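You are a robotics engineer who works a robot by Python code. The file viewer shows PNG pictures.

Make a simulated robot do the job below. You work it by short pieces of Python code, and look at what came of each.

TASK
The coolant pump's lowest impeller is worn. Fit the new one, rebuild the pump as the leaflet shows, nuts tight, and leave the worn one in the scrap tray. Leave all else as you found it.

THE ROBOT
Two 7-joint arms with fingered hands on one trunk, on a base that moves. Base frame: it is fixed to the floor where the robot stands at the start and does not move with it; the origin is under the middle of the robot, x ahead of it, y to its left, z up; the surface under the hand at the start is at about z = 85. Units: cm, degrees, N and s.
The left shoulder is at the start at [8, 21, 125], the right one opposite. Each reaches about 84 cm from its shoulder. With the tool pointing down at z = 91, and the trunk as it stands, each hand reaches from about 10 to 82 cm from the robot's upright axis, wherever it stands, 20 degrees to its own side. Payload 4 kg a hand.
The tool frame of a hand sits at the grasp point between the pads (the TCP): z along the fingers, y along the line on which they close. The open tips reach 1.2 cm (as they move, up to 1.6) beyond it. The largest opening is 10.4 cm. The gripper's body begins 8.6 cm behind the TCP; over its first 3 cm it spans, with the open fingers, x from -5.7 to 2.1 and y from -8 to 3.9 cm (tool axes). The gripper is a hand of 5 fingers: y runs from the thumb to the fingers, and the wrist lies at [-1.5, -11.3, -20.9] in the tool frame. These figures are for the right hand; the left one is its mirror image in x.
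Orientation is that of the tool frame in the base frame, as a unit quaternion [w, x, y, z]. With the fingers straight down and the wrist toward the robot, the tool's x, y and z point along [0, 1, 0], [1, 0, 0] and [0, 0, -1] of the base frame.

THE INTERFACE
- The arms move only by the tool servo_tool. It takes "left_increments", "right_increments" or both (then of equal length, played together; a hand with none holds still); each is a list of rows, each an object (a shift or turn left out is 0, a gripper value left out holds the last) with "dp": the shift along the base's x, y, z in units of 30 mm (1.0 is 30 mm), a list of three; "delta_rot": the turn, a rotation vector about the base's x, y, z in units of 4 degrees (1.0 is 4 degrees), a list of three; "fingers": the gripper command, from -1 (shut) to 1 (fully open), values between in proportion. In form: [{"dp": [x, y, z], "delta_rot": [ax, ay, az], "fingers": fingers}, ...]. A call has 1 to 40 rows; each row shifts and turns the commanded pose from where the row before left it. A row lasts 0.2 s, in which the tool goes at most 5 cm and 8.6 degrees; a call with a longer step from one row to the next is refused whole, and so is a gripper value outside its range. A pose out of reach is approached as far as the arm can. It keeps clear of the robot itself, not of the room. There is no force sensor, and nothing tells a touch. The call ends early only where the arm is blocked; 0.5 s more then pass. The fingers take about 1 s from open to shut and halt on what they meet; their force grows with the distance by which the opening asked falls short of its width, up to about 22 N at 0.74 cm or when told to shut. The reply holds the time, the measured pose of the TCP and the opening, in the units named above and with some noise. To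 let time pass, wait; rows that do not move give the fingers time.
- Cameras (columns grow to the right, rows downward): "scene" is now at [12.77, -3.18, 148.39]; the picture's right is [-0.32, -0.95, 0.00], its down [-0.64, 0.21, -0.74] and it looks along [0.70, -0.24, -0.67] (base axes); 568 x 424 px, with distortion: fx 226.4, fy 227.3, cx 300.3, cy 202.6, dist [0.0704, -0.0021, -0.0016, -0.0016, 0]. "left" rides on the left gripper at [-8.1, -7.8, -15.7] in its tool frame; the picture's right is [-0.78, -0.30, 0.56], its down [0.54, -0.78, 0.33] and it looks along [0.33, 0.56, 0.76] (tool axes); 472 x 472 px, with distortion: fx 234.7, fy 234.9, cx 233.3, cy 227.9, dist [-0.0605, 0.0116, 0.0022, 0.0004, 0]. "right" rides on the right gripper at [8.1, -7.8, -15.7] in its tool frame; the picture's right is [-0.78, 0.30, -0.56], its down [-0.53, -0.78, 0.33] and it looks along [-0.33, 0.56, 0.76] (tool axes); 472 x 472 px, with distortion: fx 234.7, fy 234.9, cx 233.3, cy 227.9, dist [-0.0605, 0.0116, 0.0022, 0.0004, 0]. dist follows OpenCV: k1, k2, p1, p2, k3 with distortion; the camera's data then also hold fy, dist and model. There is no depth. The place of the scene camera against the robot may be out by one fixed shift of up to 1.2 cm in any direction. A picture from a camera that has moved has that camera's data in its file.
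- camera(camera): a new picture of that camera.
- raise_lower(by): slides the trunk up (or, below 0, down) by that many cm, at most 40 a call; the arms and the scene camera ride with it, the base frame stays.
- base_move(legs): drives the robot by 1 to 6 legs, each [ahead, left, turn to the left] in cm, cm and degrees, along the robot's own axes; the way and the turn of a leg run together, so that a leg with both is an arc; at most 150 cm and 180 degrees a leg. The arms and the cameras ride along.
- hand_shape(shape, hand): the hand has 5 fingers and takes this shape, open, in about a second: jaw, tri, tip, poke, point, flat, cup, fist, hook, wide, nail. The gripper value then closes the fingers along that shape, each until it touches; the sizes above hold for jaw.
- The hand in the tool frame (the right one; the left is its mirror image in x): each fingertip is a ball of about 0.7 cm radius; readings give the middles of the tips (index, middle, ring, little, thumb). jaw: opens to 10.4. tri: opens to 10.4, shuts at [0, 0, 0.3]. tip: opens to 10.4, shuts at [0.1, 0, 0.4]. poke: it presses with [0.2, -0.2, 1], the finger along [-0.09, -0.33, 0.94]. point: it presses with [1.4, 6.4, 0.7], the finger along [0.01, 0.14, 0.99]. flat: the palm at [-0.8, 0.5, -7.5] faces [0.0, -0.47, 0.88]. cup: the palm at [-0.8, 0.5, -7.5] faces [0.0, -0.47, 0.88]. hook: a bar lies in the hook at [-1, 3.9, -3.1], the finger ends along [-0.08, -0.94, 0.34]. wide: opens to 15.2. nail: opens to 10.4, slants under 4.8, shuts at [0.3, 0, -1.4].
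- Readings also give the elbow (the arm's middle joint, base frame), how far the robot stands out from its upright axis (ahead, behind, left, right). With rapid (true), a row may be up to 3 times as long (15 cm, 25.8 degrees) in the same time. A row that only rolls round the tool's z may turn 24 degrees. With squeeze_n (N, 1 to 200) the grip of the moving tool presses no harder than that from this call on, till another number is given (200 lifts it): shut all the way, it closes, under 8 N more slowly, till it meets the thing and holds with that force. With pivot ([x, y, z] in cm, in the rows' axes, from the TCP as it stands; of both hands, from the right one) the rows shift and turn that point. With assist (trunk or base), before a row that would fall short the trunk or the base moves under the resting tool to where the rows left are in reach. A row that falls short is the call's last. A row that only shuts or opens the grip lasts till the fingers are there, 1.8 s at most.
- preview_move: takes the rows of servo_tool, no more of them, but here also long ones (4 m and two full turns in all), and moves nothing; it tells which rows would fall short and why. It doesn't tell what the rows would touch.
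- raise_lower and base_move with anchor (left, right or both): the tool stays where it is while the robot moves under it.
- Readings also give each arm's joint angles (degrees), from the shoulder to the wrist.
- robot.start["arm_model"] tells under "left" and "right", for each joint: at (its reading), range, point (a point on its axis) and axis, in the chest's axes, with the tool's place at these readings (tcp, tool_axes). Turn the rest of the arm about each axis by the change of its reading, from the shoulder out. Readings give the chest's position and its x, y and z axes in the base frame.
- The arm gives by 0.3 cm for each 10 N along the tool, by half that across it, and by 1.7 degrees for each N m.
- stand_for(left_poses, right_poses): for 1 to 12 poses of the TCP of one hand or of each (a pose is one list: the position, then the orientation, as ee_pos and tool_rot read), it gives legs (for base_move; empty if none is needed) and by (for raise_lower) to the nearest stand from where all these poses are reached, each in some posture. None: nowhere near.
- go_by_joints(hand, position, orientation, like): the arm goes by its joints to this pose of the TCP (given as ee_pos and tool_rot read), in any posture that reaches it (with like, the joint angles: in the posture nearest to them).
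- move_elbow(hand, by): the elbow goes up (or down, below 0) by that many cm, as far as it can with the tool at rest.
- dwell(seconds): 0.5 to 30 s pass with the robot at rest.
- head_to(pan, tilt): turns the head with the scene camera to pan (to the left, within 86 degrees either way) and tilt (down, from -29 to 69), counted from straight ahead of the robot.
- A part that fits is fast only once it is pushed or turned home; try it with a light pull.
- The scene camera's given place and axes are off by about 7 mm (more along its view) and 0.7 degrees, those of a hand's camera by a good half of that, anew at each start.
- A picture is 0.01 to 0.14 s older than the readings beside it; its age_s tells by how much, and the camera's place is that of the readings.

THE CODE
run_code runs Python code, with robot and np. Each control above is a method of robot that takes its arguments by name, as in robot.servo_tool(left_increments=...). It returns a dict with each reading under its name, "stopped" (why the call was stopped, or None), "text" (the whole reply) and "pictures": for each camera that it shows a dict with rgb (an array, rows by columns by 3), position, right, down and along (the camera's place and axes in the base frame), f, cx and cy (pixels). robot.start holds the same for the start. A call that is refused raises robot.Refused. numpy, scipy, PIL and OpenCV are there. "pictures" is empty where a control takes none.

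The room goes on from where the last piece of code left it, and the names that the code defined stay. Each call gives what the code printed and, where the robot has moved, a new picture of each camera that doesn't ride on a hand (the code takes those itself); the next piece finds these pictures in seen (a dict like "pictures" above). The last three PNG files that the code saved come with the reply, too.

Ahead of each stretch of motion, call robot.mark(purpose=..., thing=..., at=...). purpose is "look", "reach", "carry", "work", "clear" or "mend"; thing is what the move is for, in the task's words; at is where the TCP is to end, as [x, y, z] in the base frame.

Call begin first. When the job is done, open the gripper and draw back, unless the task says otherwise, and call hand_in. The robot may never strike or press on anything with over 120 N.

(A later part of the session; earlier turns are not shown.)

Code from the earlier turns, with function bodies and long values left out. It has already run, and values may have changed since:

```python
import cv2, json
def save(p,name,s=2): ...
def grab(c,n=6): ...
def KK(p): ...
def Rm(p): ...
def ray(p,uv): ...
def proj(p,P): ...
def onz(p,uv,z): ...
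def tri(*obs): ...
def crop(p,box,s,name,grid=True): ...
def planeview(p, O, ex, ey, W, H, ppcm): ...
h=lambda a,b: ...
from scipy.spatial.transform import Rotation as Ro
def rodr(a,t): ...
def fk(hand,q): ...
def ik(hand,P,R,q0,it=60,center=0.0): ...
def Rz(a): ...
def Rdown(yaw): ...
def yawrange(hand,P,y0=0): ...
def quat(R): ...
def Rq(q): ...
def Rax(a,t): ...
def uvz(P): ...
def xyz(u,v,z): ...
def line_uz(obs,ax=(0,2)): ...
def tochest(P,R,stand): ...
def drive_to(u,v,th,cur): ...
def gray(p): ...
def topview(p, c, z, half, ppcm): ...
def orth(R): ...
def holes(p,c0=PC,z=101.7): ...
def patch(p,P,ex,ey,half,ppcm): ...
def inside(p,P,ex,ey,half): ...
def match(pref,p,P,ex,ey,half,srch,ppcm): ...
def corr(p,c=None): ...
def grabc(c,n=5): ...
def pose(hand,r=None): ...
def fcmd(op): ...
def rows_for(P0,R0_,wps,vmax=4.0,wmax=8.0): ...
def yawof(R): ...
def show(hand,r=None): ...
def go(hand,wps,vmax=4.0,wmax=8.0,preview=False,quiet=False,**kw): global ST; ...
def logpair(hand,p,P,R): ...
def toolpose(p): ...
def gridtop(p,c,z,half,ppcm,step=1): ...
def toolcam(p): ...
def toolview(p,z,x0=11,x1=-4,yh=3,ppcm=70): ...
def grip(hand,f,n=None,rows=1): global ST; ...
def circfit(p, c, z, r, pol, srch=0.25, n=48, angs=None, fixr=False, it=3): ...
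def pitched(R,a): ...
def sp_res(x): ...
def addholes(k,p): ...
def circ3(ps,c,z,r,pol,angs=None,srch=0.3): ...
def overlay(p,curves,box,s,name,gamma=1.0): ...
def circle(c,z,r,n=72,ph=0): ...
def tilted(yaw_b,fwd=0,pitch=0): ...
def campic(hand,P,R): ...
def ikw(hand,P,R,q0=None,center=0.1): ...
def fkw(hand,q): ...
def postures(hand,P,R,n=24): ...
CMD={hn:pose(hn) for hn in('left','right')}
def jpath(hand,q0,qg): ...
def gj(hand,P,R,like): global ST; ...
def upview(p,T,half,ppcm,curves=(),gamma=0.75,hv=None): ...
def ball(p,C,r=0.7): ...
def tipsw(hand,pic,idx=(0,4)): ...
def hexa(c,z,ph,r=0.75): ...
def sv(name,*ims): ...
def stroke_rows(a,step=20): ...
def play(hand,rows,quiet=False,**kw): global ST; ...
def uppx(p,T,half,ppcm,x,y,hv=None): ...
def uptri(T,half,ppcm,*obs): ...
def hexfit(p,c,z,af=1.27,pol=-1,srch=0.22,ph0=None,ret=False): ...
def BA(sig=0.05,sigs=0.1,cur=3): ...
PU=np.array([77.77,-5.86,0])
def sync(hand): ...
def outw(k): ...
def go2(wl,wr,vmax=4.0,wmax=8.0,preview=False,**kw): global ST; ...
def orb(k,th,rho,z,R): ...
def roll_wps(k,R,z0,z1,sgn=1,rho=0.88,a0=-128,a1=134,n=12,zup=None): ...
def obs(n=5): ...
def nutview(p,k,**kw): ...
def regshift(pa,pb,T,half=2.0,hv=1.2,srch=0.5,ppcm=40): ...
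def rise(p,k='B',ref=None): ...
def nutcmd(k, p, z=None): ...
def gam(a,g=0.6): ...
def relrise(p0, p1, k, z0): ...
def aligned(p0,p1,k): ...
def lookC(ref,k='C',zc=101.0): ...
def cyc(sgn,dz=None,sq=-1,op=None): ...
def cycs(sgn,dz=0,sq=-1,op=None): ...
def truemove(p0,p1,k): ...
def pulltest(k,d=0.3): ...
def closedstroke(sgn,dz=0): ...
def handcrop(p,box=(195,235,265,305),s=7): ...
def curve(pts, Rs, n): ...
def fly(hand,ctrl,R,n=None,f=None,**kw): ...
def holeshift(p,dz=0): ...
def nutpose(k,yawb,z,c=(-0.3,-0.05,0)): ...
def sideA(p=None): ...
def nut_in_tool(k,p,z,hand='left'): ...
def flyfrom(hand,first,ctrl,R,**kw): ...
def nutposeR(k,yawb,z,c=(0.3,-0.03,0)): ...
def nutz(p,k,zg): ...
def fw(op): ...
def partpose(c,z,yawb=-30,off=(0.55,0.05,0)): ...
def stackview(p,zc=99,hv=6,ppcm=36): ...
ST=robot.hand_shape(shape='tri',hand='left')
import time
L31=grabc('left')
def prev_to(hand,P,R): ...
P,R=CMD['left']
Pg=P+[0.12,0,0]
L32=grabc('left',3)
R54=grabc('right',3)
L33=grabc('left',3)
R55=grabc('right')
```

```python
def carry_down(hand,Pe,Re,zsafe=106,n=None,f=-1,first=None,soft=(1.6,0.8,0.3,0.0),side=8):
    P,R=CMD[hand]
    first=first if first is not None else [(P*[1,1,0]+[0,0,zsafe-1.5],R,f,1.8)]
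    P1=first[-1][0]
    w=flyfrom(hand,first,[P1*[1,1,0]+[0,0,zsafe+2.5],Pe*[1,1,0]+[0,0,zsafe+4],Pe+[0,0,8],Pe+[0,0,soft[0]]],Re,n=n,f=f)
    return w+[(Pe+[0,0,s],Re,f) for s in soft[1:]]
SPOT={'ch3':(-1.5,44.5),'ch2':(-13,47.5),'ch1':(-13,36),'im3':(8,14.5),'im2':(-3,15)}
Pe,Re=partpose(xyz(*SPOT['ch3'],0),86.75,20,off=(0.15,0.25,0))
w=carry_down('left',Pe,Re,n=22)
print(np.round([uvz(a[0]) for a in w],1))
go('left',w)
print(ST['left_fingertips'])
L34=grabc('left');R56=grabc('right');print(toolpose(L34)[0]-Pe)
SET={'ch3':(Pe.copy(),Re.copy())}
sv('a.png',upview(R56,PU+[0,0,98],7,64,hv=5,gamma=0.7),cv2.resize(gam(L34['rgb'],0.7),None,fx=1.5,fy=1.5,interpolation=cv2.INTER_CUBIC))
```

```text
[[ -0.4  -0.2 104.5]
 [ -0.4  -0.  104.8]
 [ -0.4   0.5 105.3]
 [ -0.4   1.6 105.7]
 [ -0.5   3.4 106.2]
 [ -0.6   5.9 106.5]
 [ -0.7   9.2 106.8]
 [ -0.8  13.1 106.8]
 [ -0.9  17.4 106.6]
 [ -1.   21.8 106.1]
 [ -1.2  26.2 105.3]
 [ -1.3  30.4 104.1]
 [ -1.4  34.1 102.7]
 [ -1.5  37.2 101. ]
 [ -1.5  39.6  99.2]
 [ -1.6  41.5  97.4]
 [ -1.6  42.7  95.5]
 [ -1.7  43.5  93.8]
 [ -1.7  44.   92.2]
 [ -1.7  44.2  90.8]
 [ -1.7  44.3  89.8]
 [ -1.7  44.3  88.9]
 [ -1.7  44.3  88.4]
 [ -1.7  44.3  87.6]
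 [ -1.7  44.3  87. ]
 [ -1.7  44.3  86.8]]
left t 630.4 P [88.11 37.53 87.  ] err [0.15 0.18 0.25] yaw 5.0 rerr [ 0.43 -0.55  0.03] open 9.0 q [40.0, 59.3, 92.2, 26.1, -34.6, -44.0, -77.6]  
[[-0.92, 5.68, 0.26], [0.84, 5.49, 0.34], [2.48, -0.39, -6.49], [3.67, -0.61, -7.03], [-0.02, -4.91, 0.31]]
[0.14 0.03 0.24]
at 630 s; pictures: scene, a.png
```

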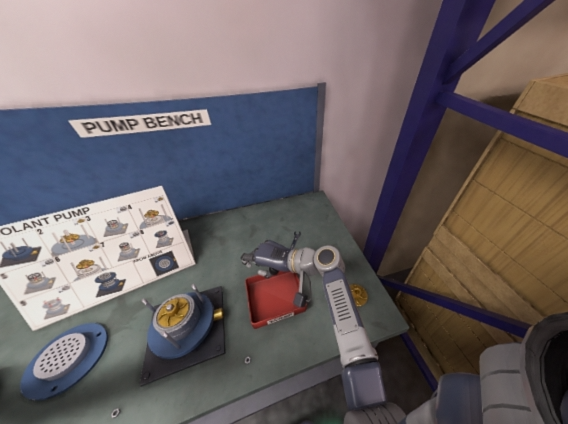

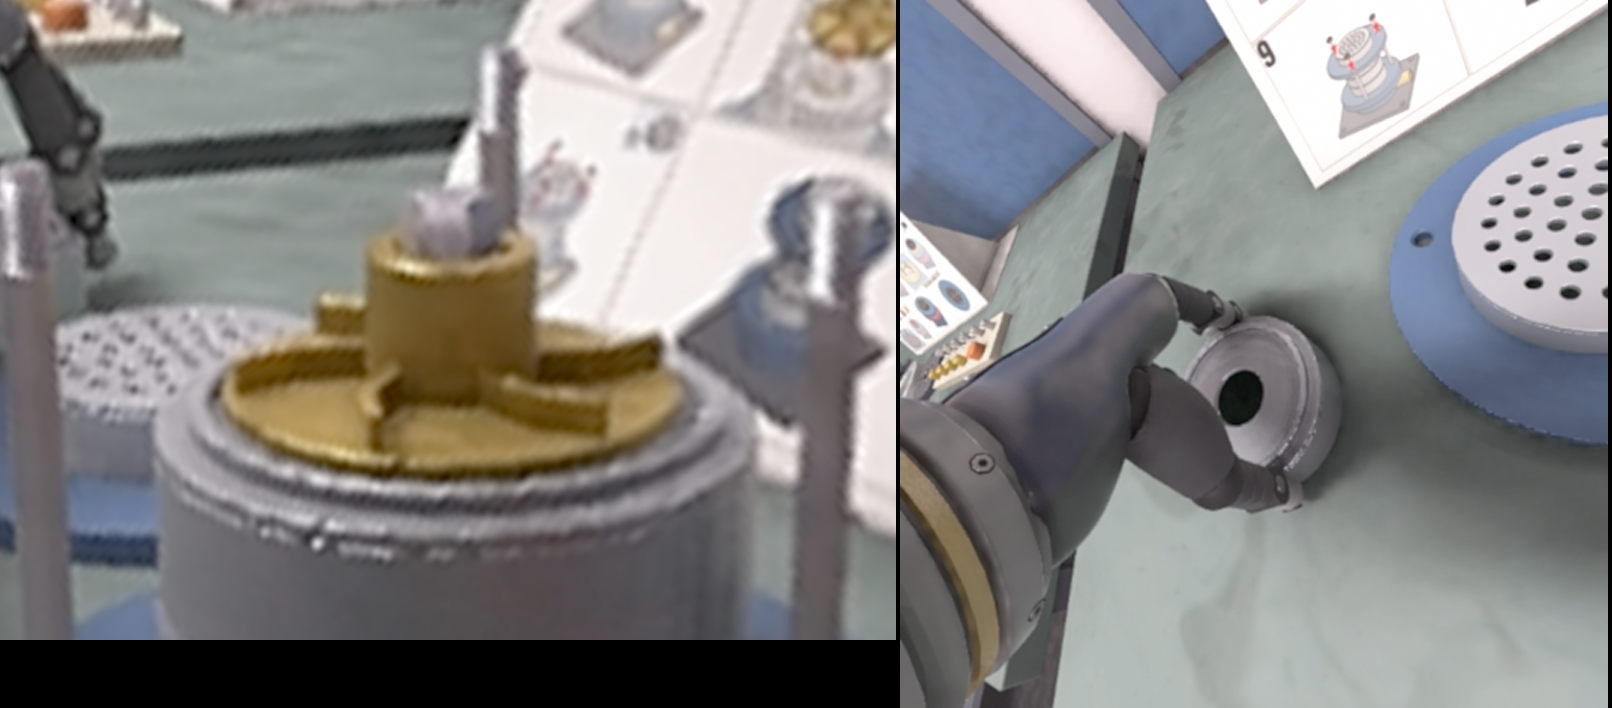

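```python
def leave_to(hand,Pe,Re,f_open,f_then,n=None,zsafe=106,up=3.0,thing=None,nxt=None,at=None):
    P,R=CMD[hand]
    robot.mark(purpose='clear',thing=thing,at=[float(a) for a in P+[0,0,up]])
    go(hand,[(P,R,f_open)],quiet=True)
    robot.mark(purpose='reach',thing=nxt,at=[float(a) for a in (Pe if at is None else at)])
    w=flyfrom(hand,[(P+[0,0,1.0],R,f_open),(P+[0,0,up],R,f_open)],[P*[1,1,0]+[0,0,zsafe+1],(0.75*Pe+0.25*P)*[1,1,0]+[0,0,zsafe+5],Pe+[0,0,4],Pe],Re,n=n,f=f_then)
    w[2]=(w[2][0],w[2][1],f_open)
    return w
Pe,Re=partpose(PU,102.4,-30,off=(0.0,0.1,0))
Pe=Pe+[0.05,0,0]
w=leave_to('left',Pe,Re,1.0,fcmd(5.0),n=18,thing='top chamber',nxt='top impeller',at=Pe-[0,0,3.5])
print(np.round([uvz(a[0]) for a in w],1))
go('left',w)
print(ST['left_fingertips'])
L35=grabc('left');R57=grabc('right');print(toolpose(L35)[0]-Pe)
sv('a.png',gam(gridtop(L35,PU,99.3,6,70),0.8),upview(R57,PU+[0,0,104],9,46,hv=9,gamma=0.7))
```

```text
[[ -1.7  44.3  87.8]
 [ -1.7  44.3  89.8]
 [ -1.7  44.1  91.6]
 [ -1.7  43.5  93.9]
 [ -1.6  42.1  96.5]
 [ -1.6  39.8  99. ]
 [ -1.5  36.6 101.4]
 [ -1.3  32.5 103.5]
 [ -1.2  27.8 105.2]
 [ -1.1  22.9 106.3]
 [ -0.9  18.  107. ]
 [ -0.8  13.4 107.2]
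 [ -0.7   9.4 107. ]
 [ -0.6   6.1 106.5]
 [ -0.5   3.6 105.8]
 [ -0.4   1.9 105. ]
 [ -0.4   0.8 104.2]
 [ -0.4   0.3 103.4]
 [ -0.4   0.  102.8]
 [ -0.4  -0.  102.4]]
left t 637.9 P [ 77.62  -5.71 102.18] err [-0.13  0.08 -0.22] yaw -45.1 rerr [ 0.21  0.09 -0.08] open 4.84 q [-44.1, 70.9, 104.6, 102.1, -30.9, -84.2, -98.3]  
[[-0.94, 3.21, 0.39], [0.73, 3.25, 0.4], [2.5, -0.7, -5.45], [3.58, -0.76, -6.19], [0.01, -3.26, 0.25]]
[-0.11 -0.06 -0.11]
at 638 s; pictures: scene, a.png
```

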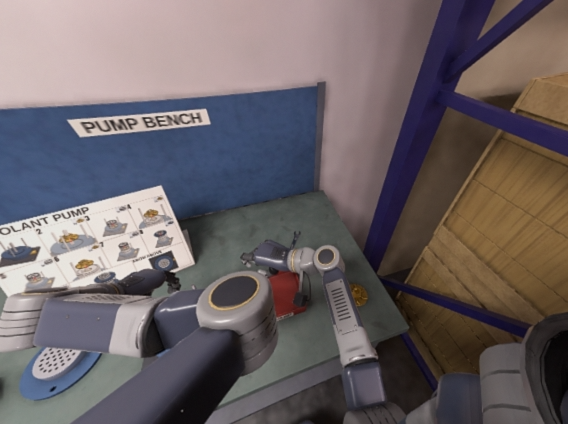

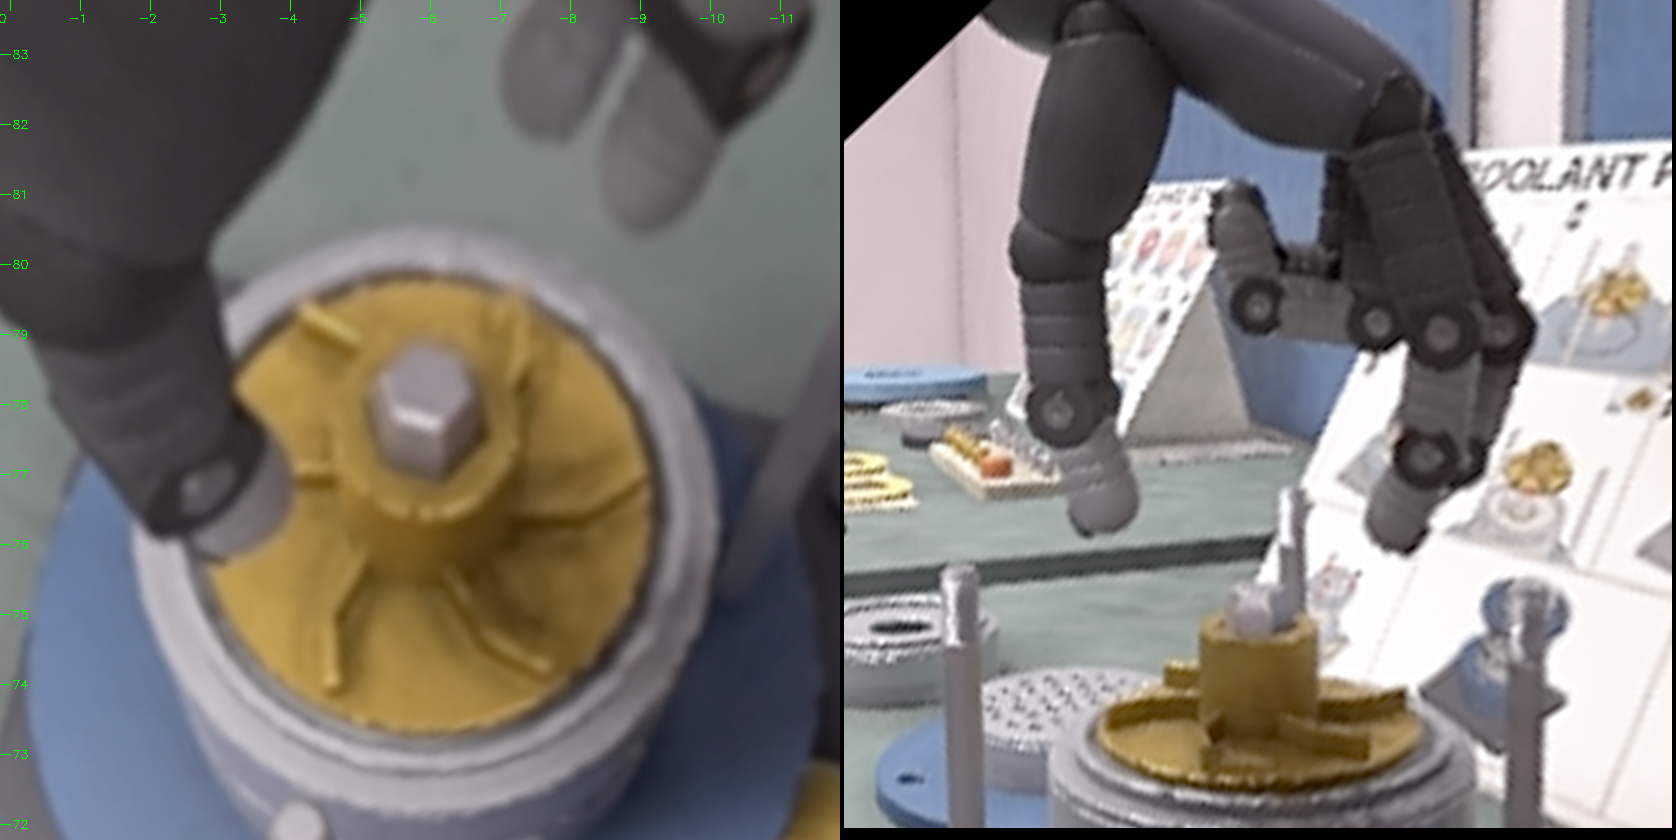

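```python
P,R=CMD['left']
Pg=P.copy();Pg[2]=99.05
go('left',[(Pg+[0,0,1.0],R,fcmd(4.6),2.4),(Pg,R,fcmd(4.2),1.0)],quiet=True)
grip('left',-1,15)
print(ST['left_fingertips'])
L36=grabc('left');R58=grabc('right',3);print(toolpose(L36)[0]-Pg)
robot.mark(purpose='carry',thing='top impeller',at=[float(a) for a in xyz(*SPOT['im3'],87.7)])
go('left',[(Pg+[0,0,0.8],R,-1,0.4),(Pg+[0,0,2.0],R,-1,0.6)])
print(ST['left_fingertips'])
L37=grabc('left',3);R59=grabc('right')
sv('a.png',upview(R58,PU+[0,0,102],8,55,hv=8,gamma=0.7),upview(R59,PU+[0,0,102],8,55,hv=8,gamma=0.7))
sv('b.png',*[cv2.resize(gam(p['rgb'][200:350,170:330],0.7),None,fx=5,fy=5,interpolation=cv2.INTER_CUBIC) for p in (L36,L37)])
```

```text
left t 640.5 P [77.75 -5.73 99.02] err [ 0.    0.06 -0.03] yaw -45.1 rerr [ 0.11  0.04 -0.08] open 2.14 q [-43.9, 67.1, 107.8, 98.6, -26.5, -81.0, -99.5]  
[-0.92, 1.7, 0.38] [0.02, -1.7, 0.3]
[[-0.92, 1.7, 0.38], [0.8, 1.8, 0.41], [2.48, -0.73, -6.02], [3.66, -0.75, -6.58], [0.02, -1.7, 0.3]]
[-0.14  0.08 -0.17]
left t 641.7 P [ 77.98  -5.7  101.07] err [0.23 0.09 0.02] yaw -45.1 rerr [ 0.21  0.09 -0.08] open 2.2 q [-43.9, 69.5, 105.8, 100.7, -29.2, -83.0, -98.7]  
[[-0.86, 1.75, 0.34], [0.87, 1.61, 0.35], [2.56, -0.39, -6.58], [3.75, -0.66, -7.07], [-0.12, -1.74, 0.19]]
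at 642 s; pictures: scene, a.png, b.png
```

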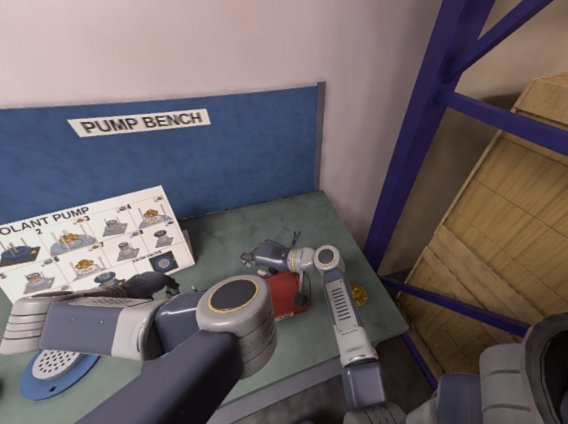

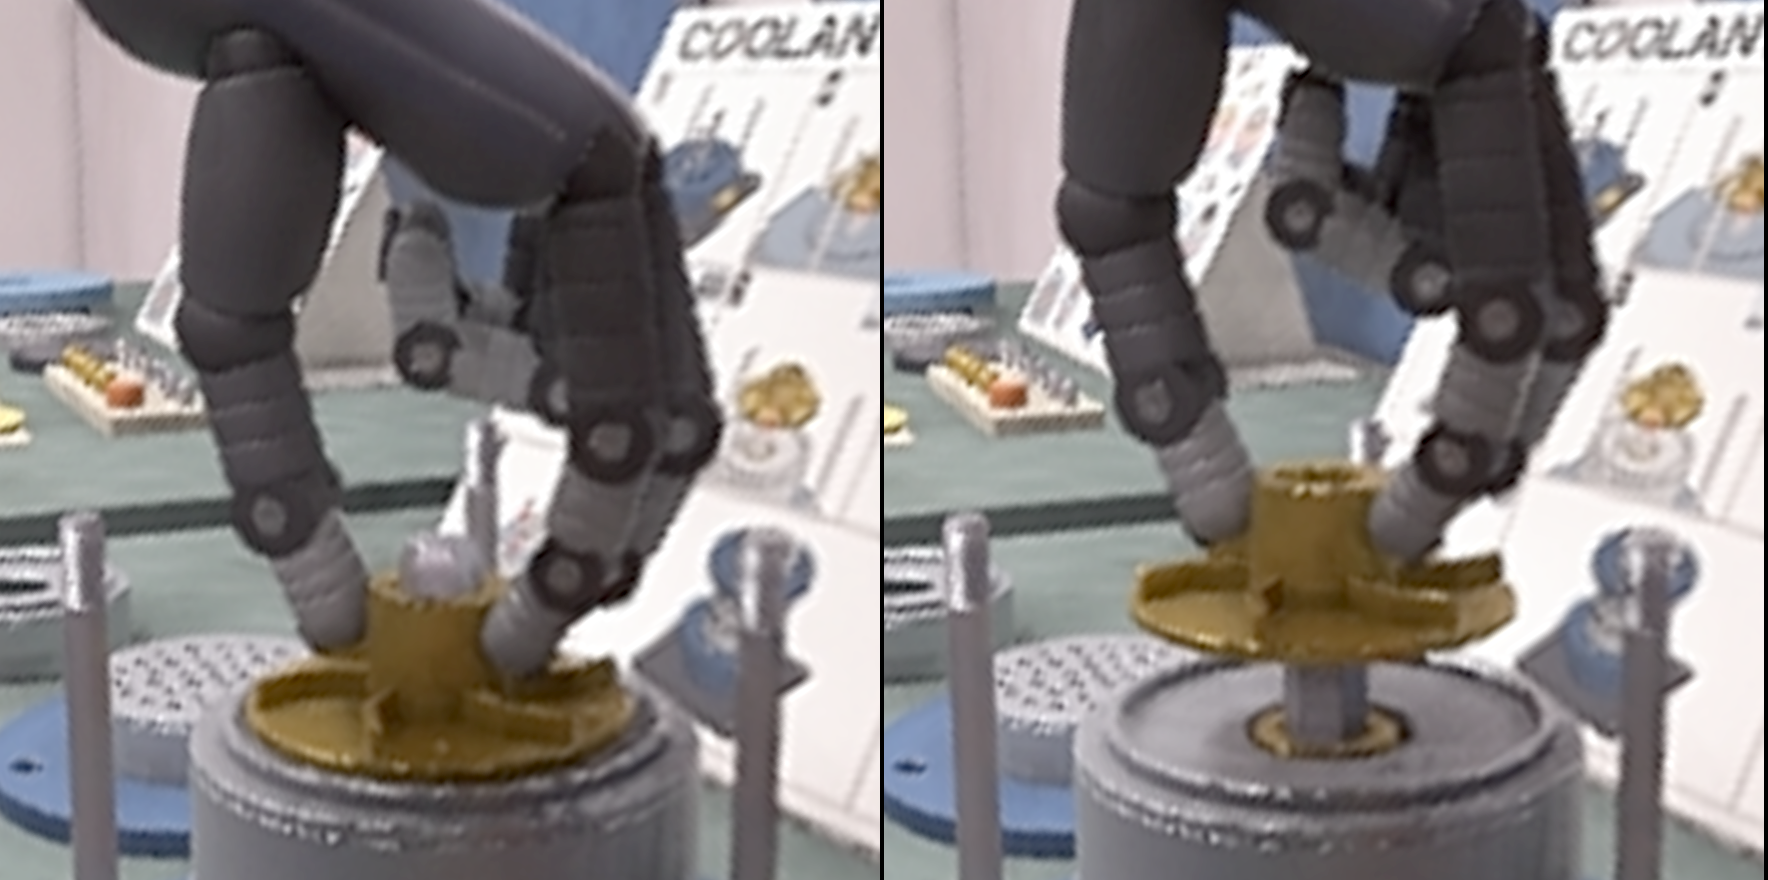

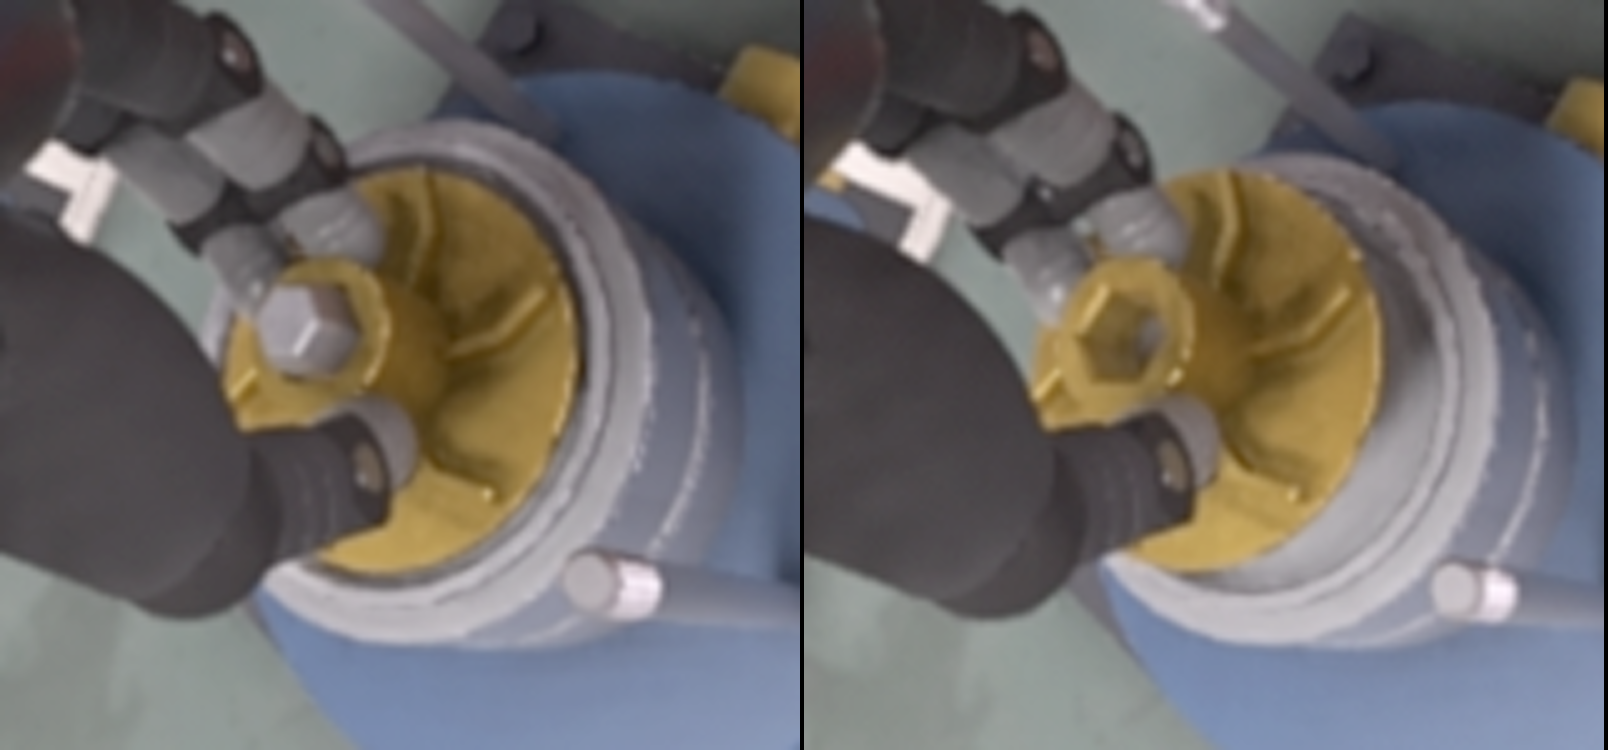

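```python
IMPREF=L37
Pe,Re=partpose(xyz(*SPOT['im3'],0),87.55,-30,off=(0.0,0.1,0))
P,R=CMD['left']
w=carry_down('left',Pe,Re,n=14,first=[(P+[0,0,2.0],R,-1,1.0),(P+[0,0,4.0],R,-1,2.0)],zsafe=105)
print(np.round([uvz(a[0]) for a in w],1))
go('left',w)
print(ST['left_fingertips'])
L38=grabc('left');R60=grabc('right');print(toolpose(L38)[0]-Pe)
SET['im3']=(Pe.copy(),Re.copy())
sv('a.png',upview(R60,PU+[0,0,97],7,64,hv=5,gamma=0.7),cv2.resize(gam(L38['rgb'][170:380,140:360],0.7),None,fx=3,fy=3,interpolation=cv2.INTER_CUBIC))
```

```text
[[ -0.4  -0.  103. ]
 [ -0.4  -0.  105. ]
 [ -0.3   0.1 105.4]
 [ -0.    0.6 105.9]
 [  0.6   1.7 106.3]
 [  1.6   3.4 106.4]
 [  2.8   5.5 106.2]
 [  4.1   7.8 105.3]
 [  5.3  10.  103.8]
 [  6.4  11.8 101.6]
 [  7.1  13.1  99.1]
 [  7.6  13.9  96.4]
 [  7.8  14.4  93.9]
 [  7.9  14.5  91.7]
 [  7.9  14.5  90.2]
 [  7.9  14.5  89.1]
 [  7.9  14.5  88.4]
 [  7.9  14.5  87.8]
 [  7.9  14.5  87.6]]
left t 646.0 P [89.61  6.22 87.63] err [0.07 0.06 0.08] yaw -45.0 rerr [0.   0.   0.03] open 2.09 q [-1.7, 58.0, 98.8, 48.7, -28.5, -66.2, -103.3]  
[[-0.83, 1.76, 0.33], [0.78, 1.68, 0.43], [2.56, -0.39, -6.58], [3.75, -0.66, -7.07], [0.06, -1.72, 0.22]]
[-0.13  0.08 -0.07]
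at 646 s; pictures: scene, a.png
```

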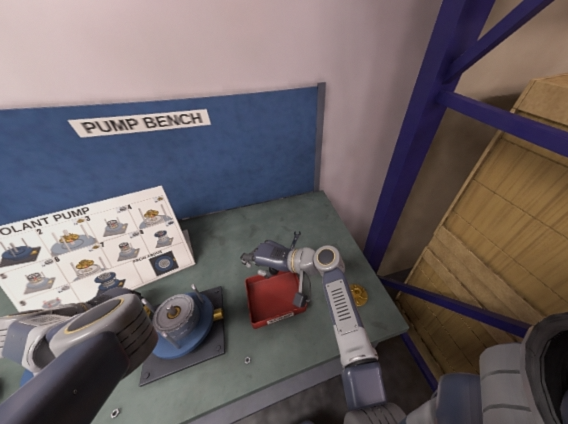

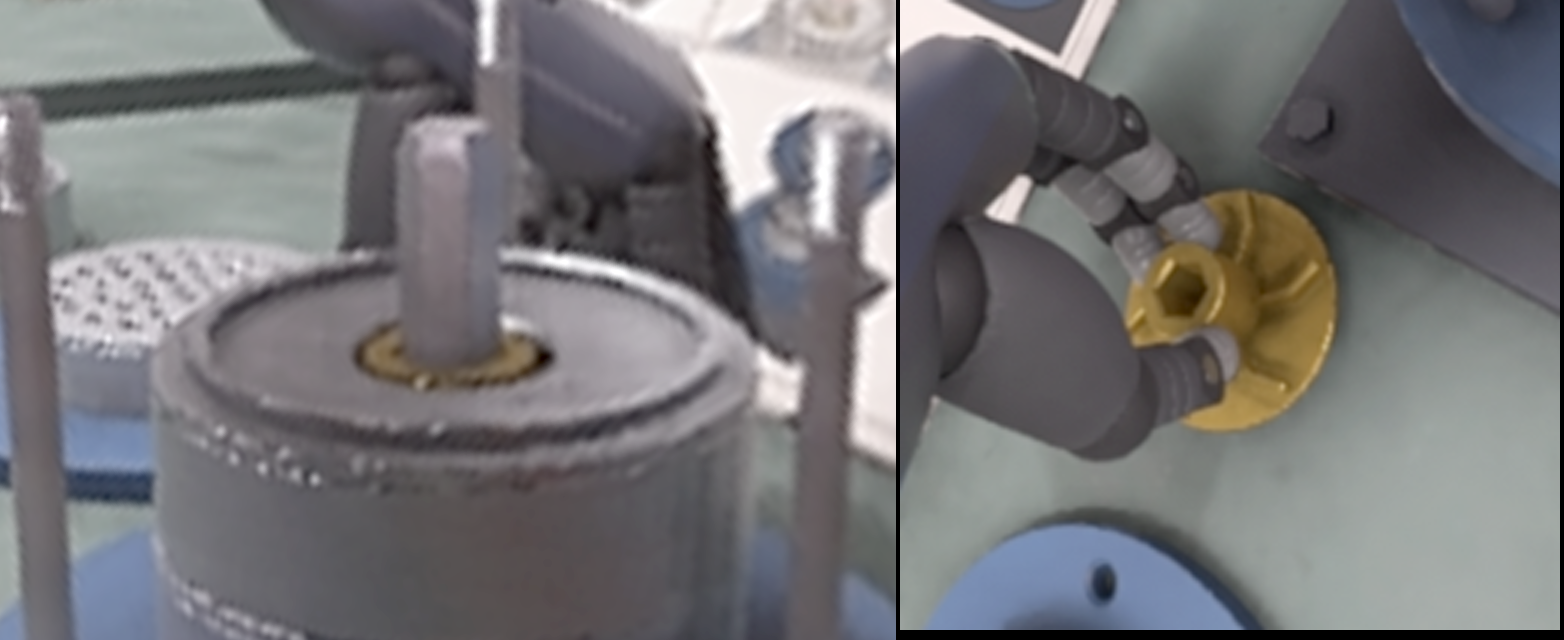

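```python
Pe,Re=partpose(PU,102.4,-30,off=(0.15,0.1,0));Pe=Pe+[0.1,0,0]
w=leave_to('left',Pe,Re,fcmd(4.6),1.0,n=11,thing='top impeller',nxt='middle chamber',at=Pe-[0,0,7.1],zsafe=104)
w+=[(Pe-[0,0,1.5],Re,1.0),(Pe-[0,0,3.0],Re,1.0),(Pe-[0,0,3.8],Re,1.0)]
print(np.round([uvz(a[0]) for a in w],1))
go('left',w)
print(ST['left_fingertips'])
L39=grabc('left');R61=grabc('right',3);Pc,Rc=toolpose(L39);print(Pc-CMD['left'][0])
c=circfit(L39,PU,96.4,1.59,1,srch=0.25);print(c,Rc.T@(c[0]-Pc))
sv('a.png',gam(gridtop(L39,PU,96.4,7,55),0.8),upview(R61,PU+[0,0,100],9,46,hv=9,gamma=0.7))
```

```text
[[  7.9  14.5  88.6]
 [  7.9  14.5  90.6]
 [  7.8  14.4  93.3]
 [  7.4  13.7  96.8]
 [  6.5  12.1 100.4]
 [  5.2   9.8 103.3]
 [  3.7   7.2 105.2]
 [  2.3   4.6 106.1]
 [  1.1   2.4 106. ]
 [  0.2   1.  105.3]
 [ -0.2   0.2 104.2]
 [ -0.4  -0.1 103.2]
 [ -0.4  -0.2 102.4]
 [ -0.4  -0.2 100.9]
 [ -0.4  -0.2  99.4]
 [ -0.4  -0.2  98.6]]
left t 651.8 P [77.66 -5.98 98.63] err [-0.03 -0.08  0.03] yaw -45.0 rerr [0.21 0.09 0.03] open 9.75 q [-44.3, 67.3, 108.5, 98.5, -26.5, -80.3, -99.7]  
[[-0.92, 5.76, 0.32], [0.88, 5.83, 0.35], [2.5, -0.68, -5.52], [3.55, -0.87, -6.21], [0.02, -6.01, 0.06]]
[-0.27 -0.17  0.02]
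(array([77.71, -5.96, 96.4 ]), np.float64(1.6187817487041087), np.float64(0.011945107364061514), 46) [0.29 0.12 2.22]
at 654 s; pictures: scene, a.png
```

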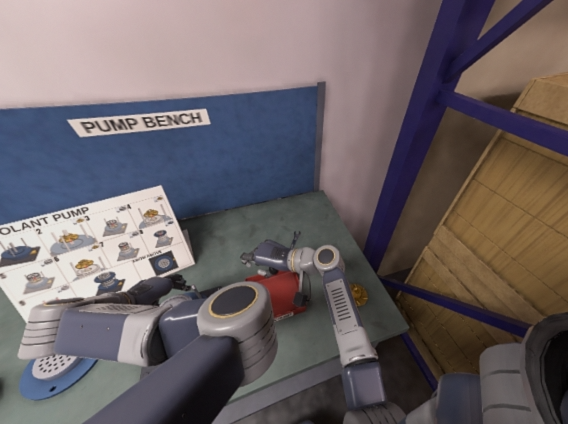

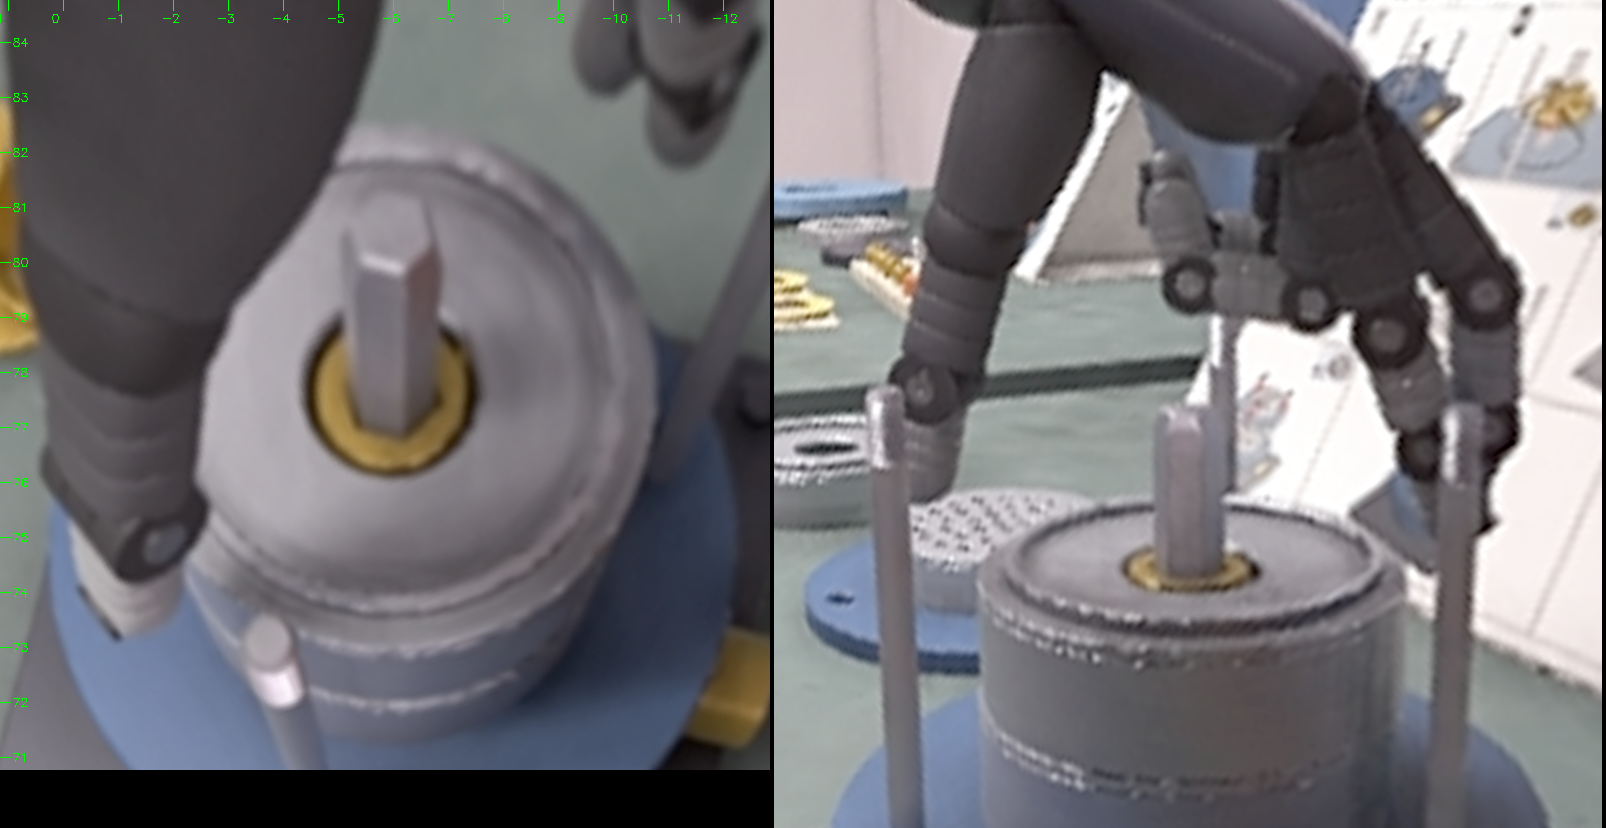

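```python
P,R=CMD['left']
Pg=P+[0.1,0.1,0];Pg[2]=95.3
go('left',[(Pg+[0,0,2.0],R,1.0,3),(Pg,R,1.0,1.0)],quiet=True)
grip('left',-1,200)
print(ST['left_fingertips'])
L40=grabc('left',3);print(toolpose(L40)[0]-Pg)
assert 8.6<ST['left_opening']<9.5
Pe,Re=partpose(xyz(*SPOT['ch2'],0),86.9,20,off=(0.15,0.25,0))
robot.mark(purpose='carry',thing='middle chamber',at=[float(a) for a in Pe])
go('left',[(Pg+[0,0,0.8],R,-1,0.4),(Pg+[0,0,2.8],R,-1,1.0),(Pg+[0,0,6],R,-1,1.6)],quiet=True)
print(ST['left_fingertips'])
L41=grabc('left',3);R62=grabc('right',3)
sv('a.png',upview(R62,PU+[0,0,98],9,46,hv=8,gamma=0.7),cv2.resize(gam(L41['rgb'][170:380,140:360],0.7),None,fx=3,fy=3,interpolation=cv2.INTER_CUBIC))
```

```text
left t 657.7 P [77.67 -5.8  95.45] err [-0.12 -0.    0.15] yaw -45.1 rerr [-0.17 -0.19 -0.08] open 9.48 q [-43.2, 64.0, 111.8, 94.3, -22.5, -77.0, -101.9]  
[-0.99, 5.77, 0.28] [0.0, -5.13, 0.29]
[[-0.99, 5.77, 0.28], [0.87, 5.41, 0.39], [2.61, -0.68, -6.06], [3.67, -0.85, -6.58], [0.0, -5.13, 0.29]]
[-0.23  0.05  0.19]
[[-0.93, 5.56, 0.37], [1.09, 5.49, 0.48], [2.48, -0.45, -6.59], [3.69, -0.6, -7.03], [0.01, -4.85, 0.41]]
at 660 s; pictures: scene, a.png
```

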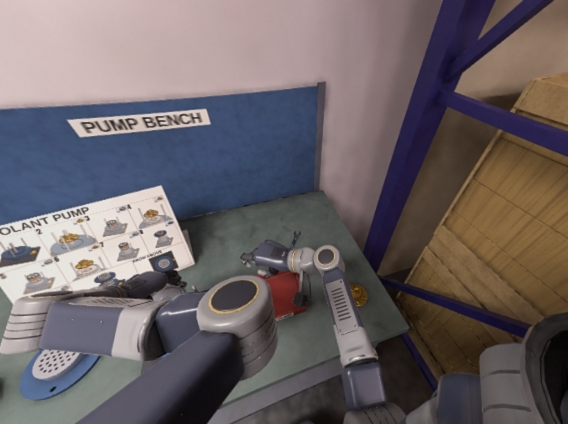

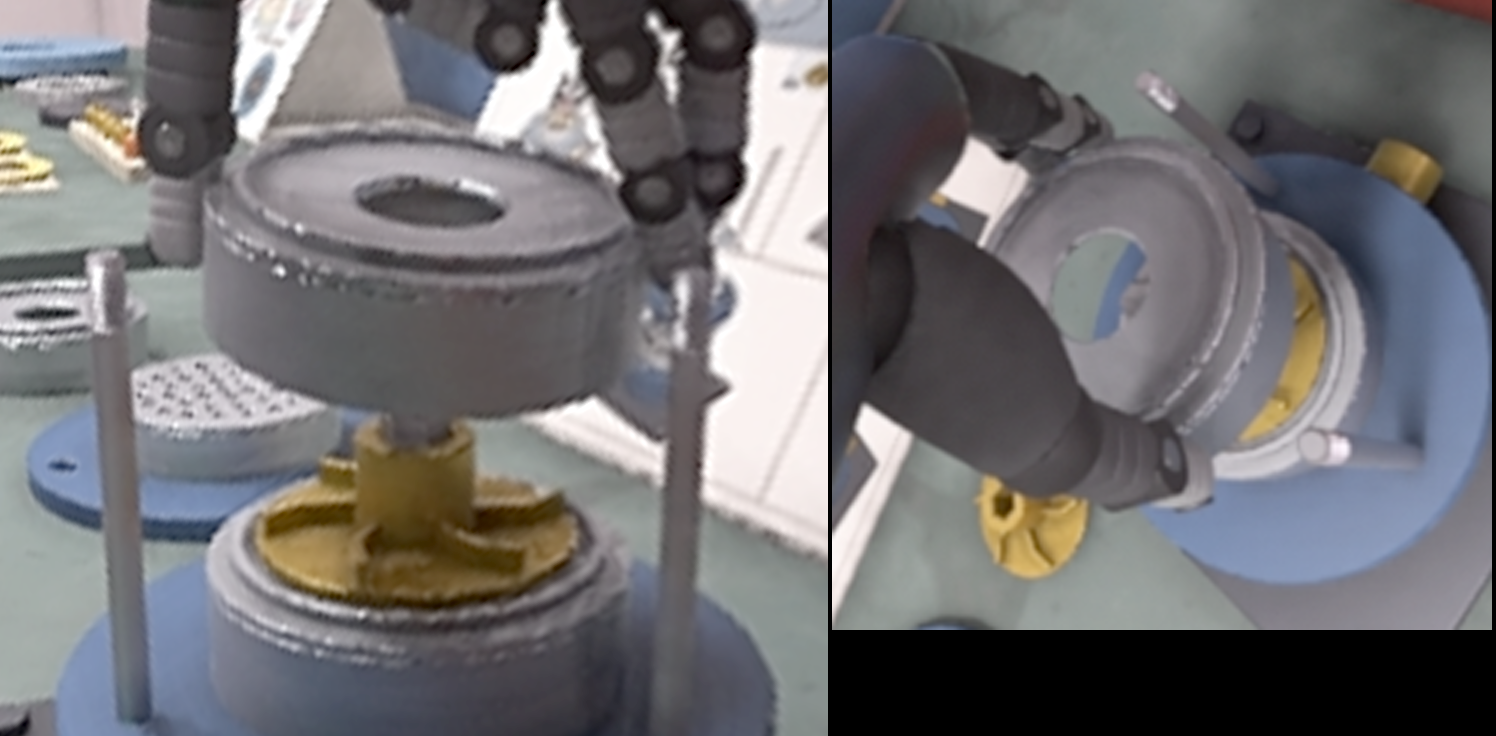

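```python
time.sleep(1.5)
L42=grabc('left',5);R63=grabc('right',8)
sv('a.png',upview(R62,PU+[2.5,-2.5,101],5,90,hv=4,gamma=0.6),upview(R63,PU+[2.5,-2.5,101],5,90,hv=4,gamma=0.6))
sv('b.png',*[cv2.resize(gam(p['rgb'][190:350,160:320],0.7),None,fx=5,fy=5,interpolation=cv2.INTER_CUBIC) for p in (L41,L42)])
```

```text
at 660 s; pictures: a.png, b.png
```

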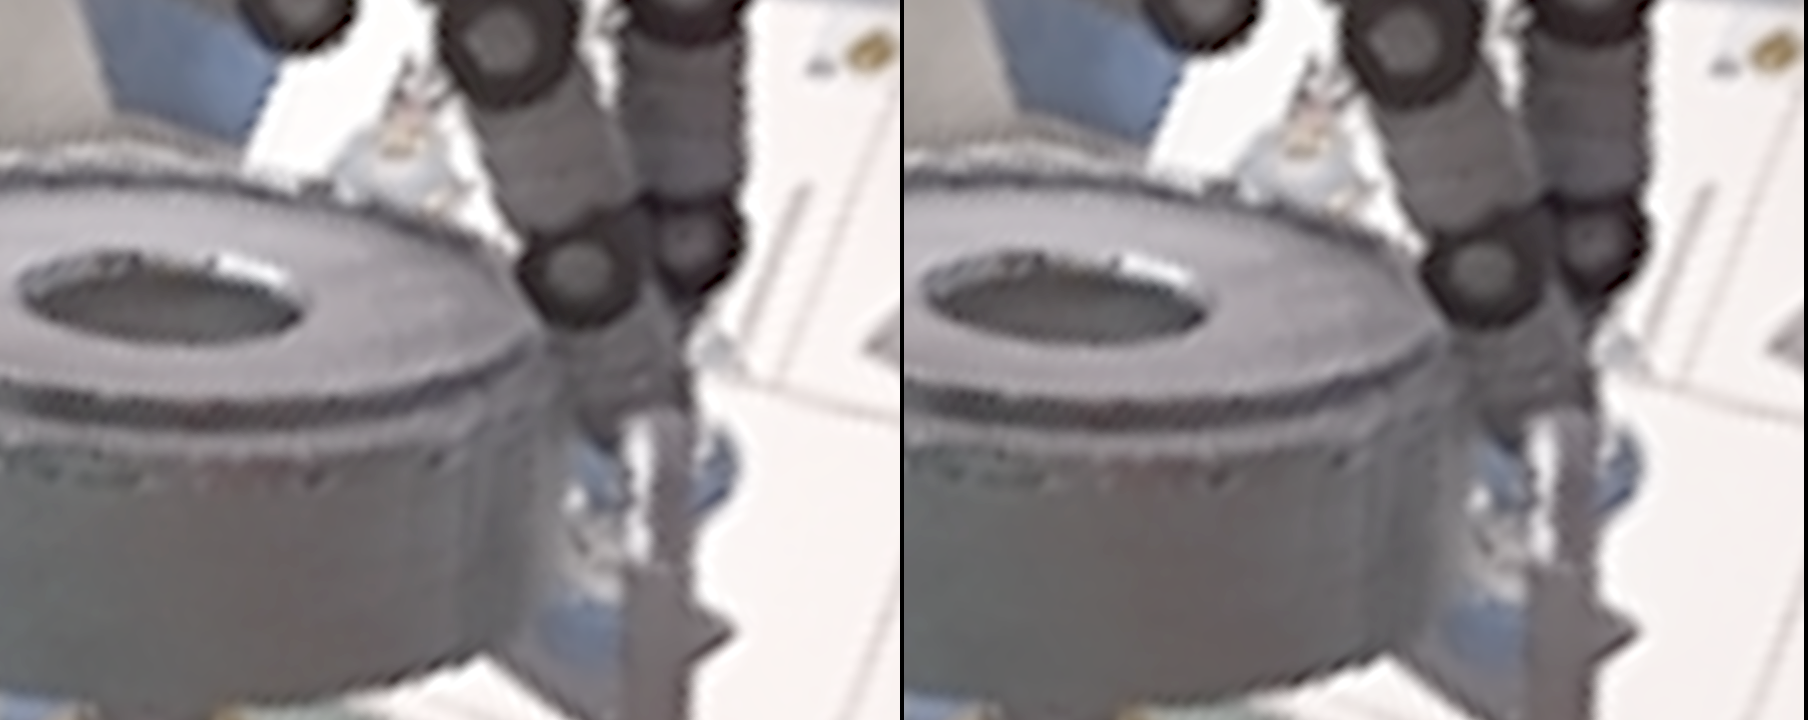

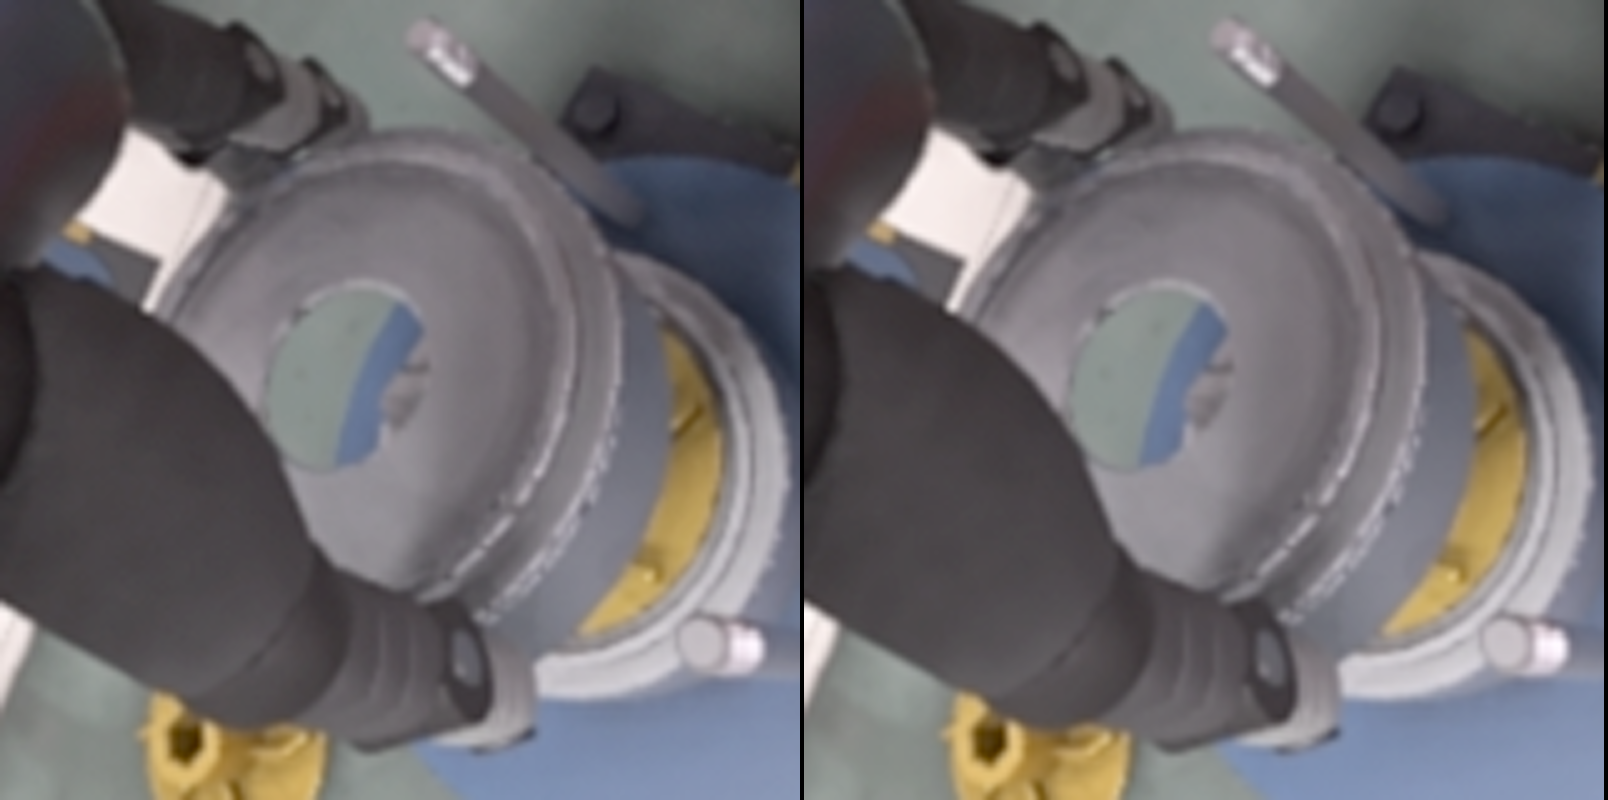

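```python
P,R=CMD['left']
Pd=P-R@np.array([0,0.18,0]);Pd[2]=95.1
robot.mark(purpose='mend',thing='middle chamber',at=[float(a) for a in Pd])
go('left',[(Pd+[0,0,2.6],R,-1,1.2),(Pd+[0,0,1.2],R,-1,0.5)],quiet=True)
R64=grabc('right',3)
print(ST['left_fingertips'])
sv('a.png',upview(R64,PU+[0,0,96],9,55,hv=6,gamma=0.7))
```

```text
[[-0.86, 5.7, 0.43], [0.94, 5.67, 0.47], [2.48, -0.45, -6.59], [3.69, -0.6, -7.03], [-0.04, -4.8, 0.33]]
at 662 s; pictures: scene, a.png
```

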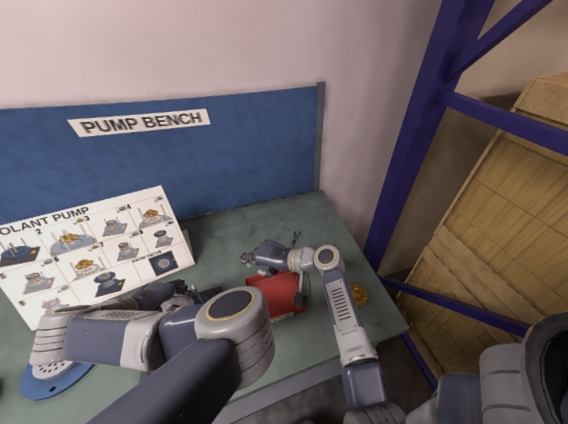

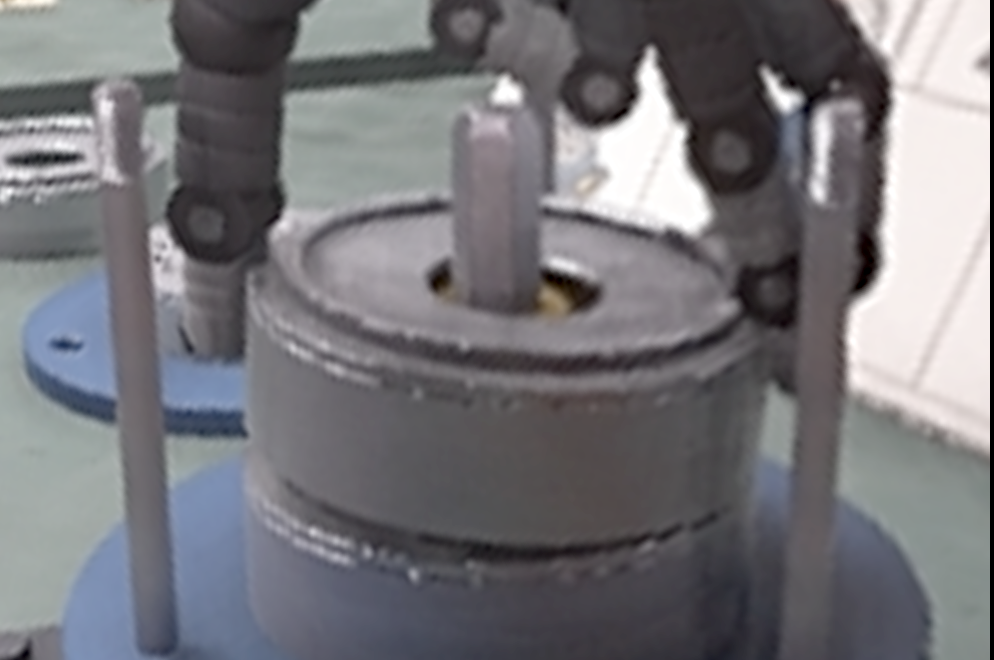

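```python
P,R=CMD['left']
go('left',[(P+[0,0,-0.3],R,-1)],quiet=True)
go('left',[(P+[0,0,-0.3],R,1.0)],quiet=True)
Pg2=Pd+R@np.array([0,0.15,0]);Pg2[2]=95.0
go('left',[(Pg2,R,1.0,0.5)],quiet=True)
print(ST['left_fingertips'])
grip('left',-1,200)
play('left',[{'dp':[0,0,0],'fingers':-1.0}]*4,quiet=True)
print(ST['left_fingertips'],ST['left_opening'])
L43=grabc('left',3);R65=grabc('right',3);print(toolpose(L43)[0]-Pg2)
sv('a.png',upview(R65,PU+[0,0,98],9,55,hv=7,gamma=0.6),cv2.resize(gam(L43['rgb'][190:350,160:320],0.7),None,fx=4,fy=4,interpolation=cv2.INTER_CUBIC))
```

```text
[[-0.93, 5.63, 0.36], [0.86, 5.84, 0.4], [2.48, -0.45, -6.59], [3.69, -0.6, -7.03], [-0.13, -5.13, 0.32]]
left t 669.7 P [77.99 -6.09 95.13] err [ 0.22 -0.32  0.13] yaw -45.0 rerr [0.11 0.04 0.03] open 9.49 q [-43.3, 63.7, 111.6, 93.6, -22.6, -76.5, -101.4]  
[-0.89, 6.06, 0.26] [-0.08, -5.82, 0.22]
[[-0.89, 5.49, 0.38], [0.89, 5.27, 0.44], [2.53, -0.55, -6.05], [3.73, -0.75, -6.69], [-0.12, -5.46, 0.31]] 9.25
[-0.13 -0.13  0.03]
at 671 s; pictures: scene, a.png
```

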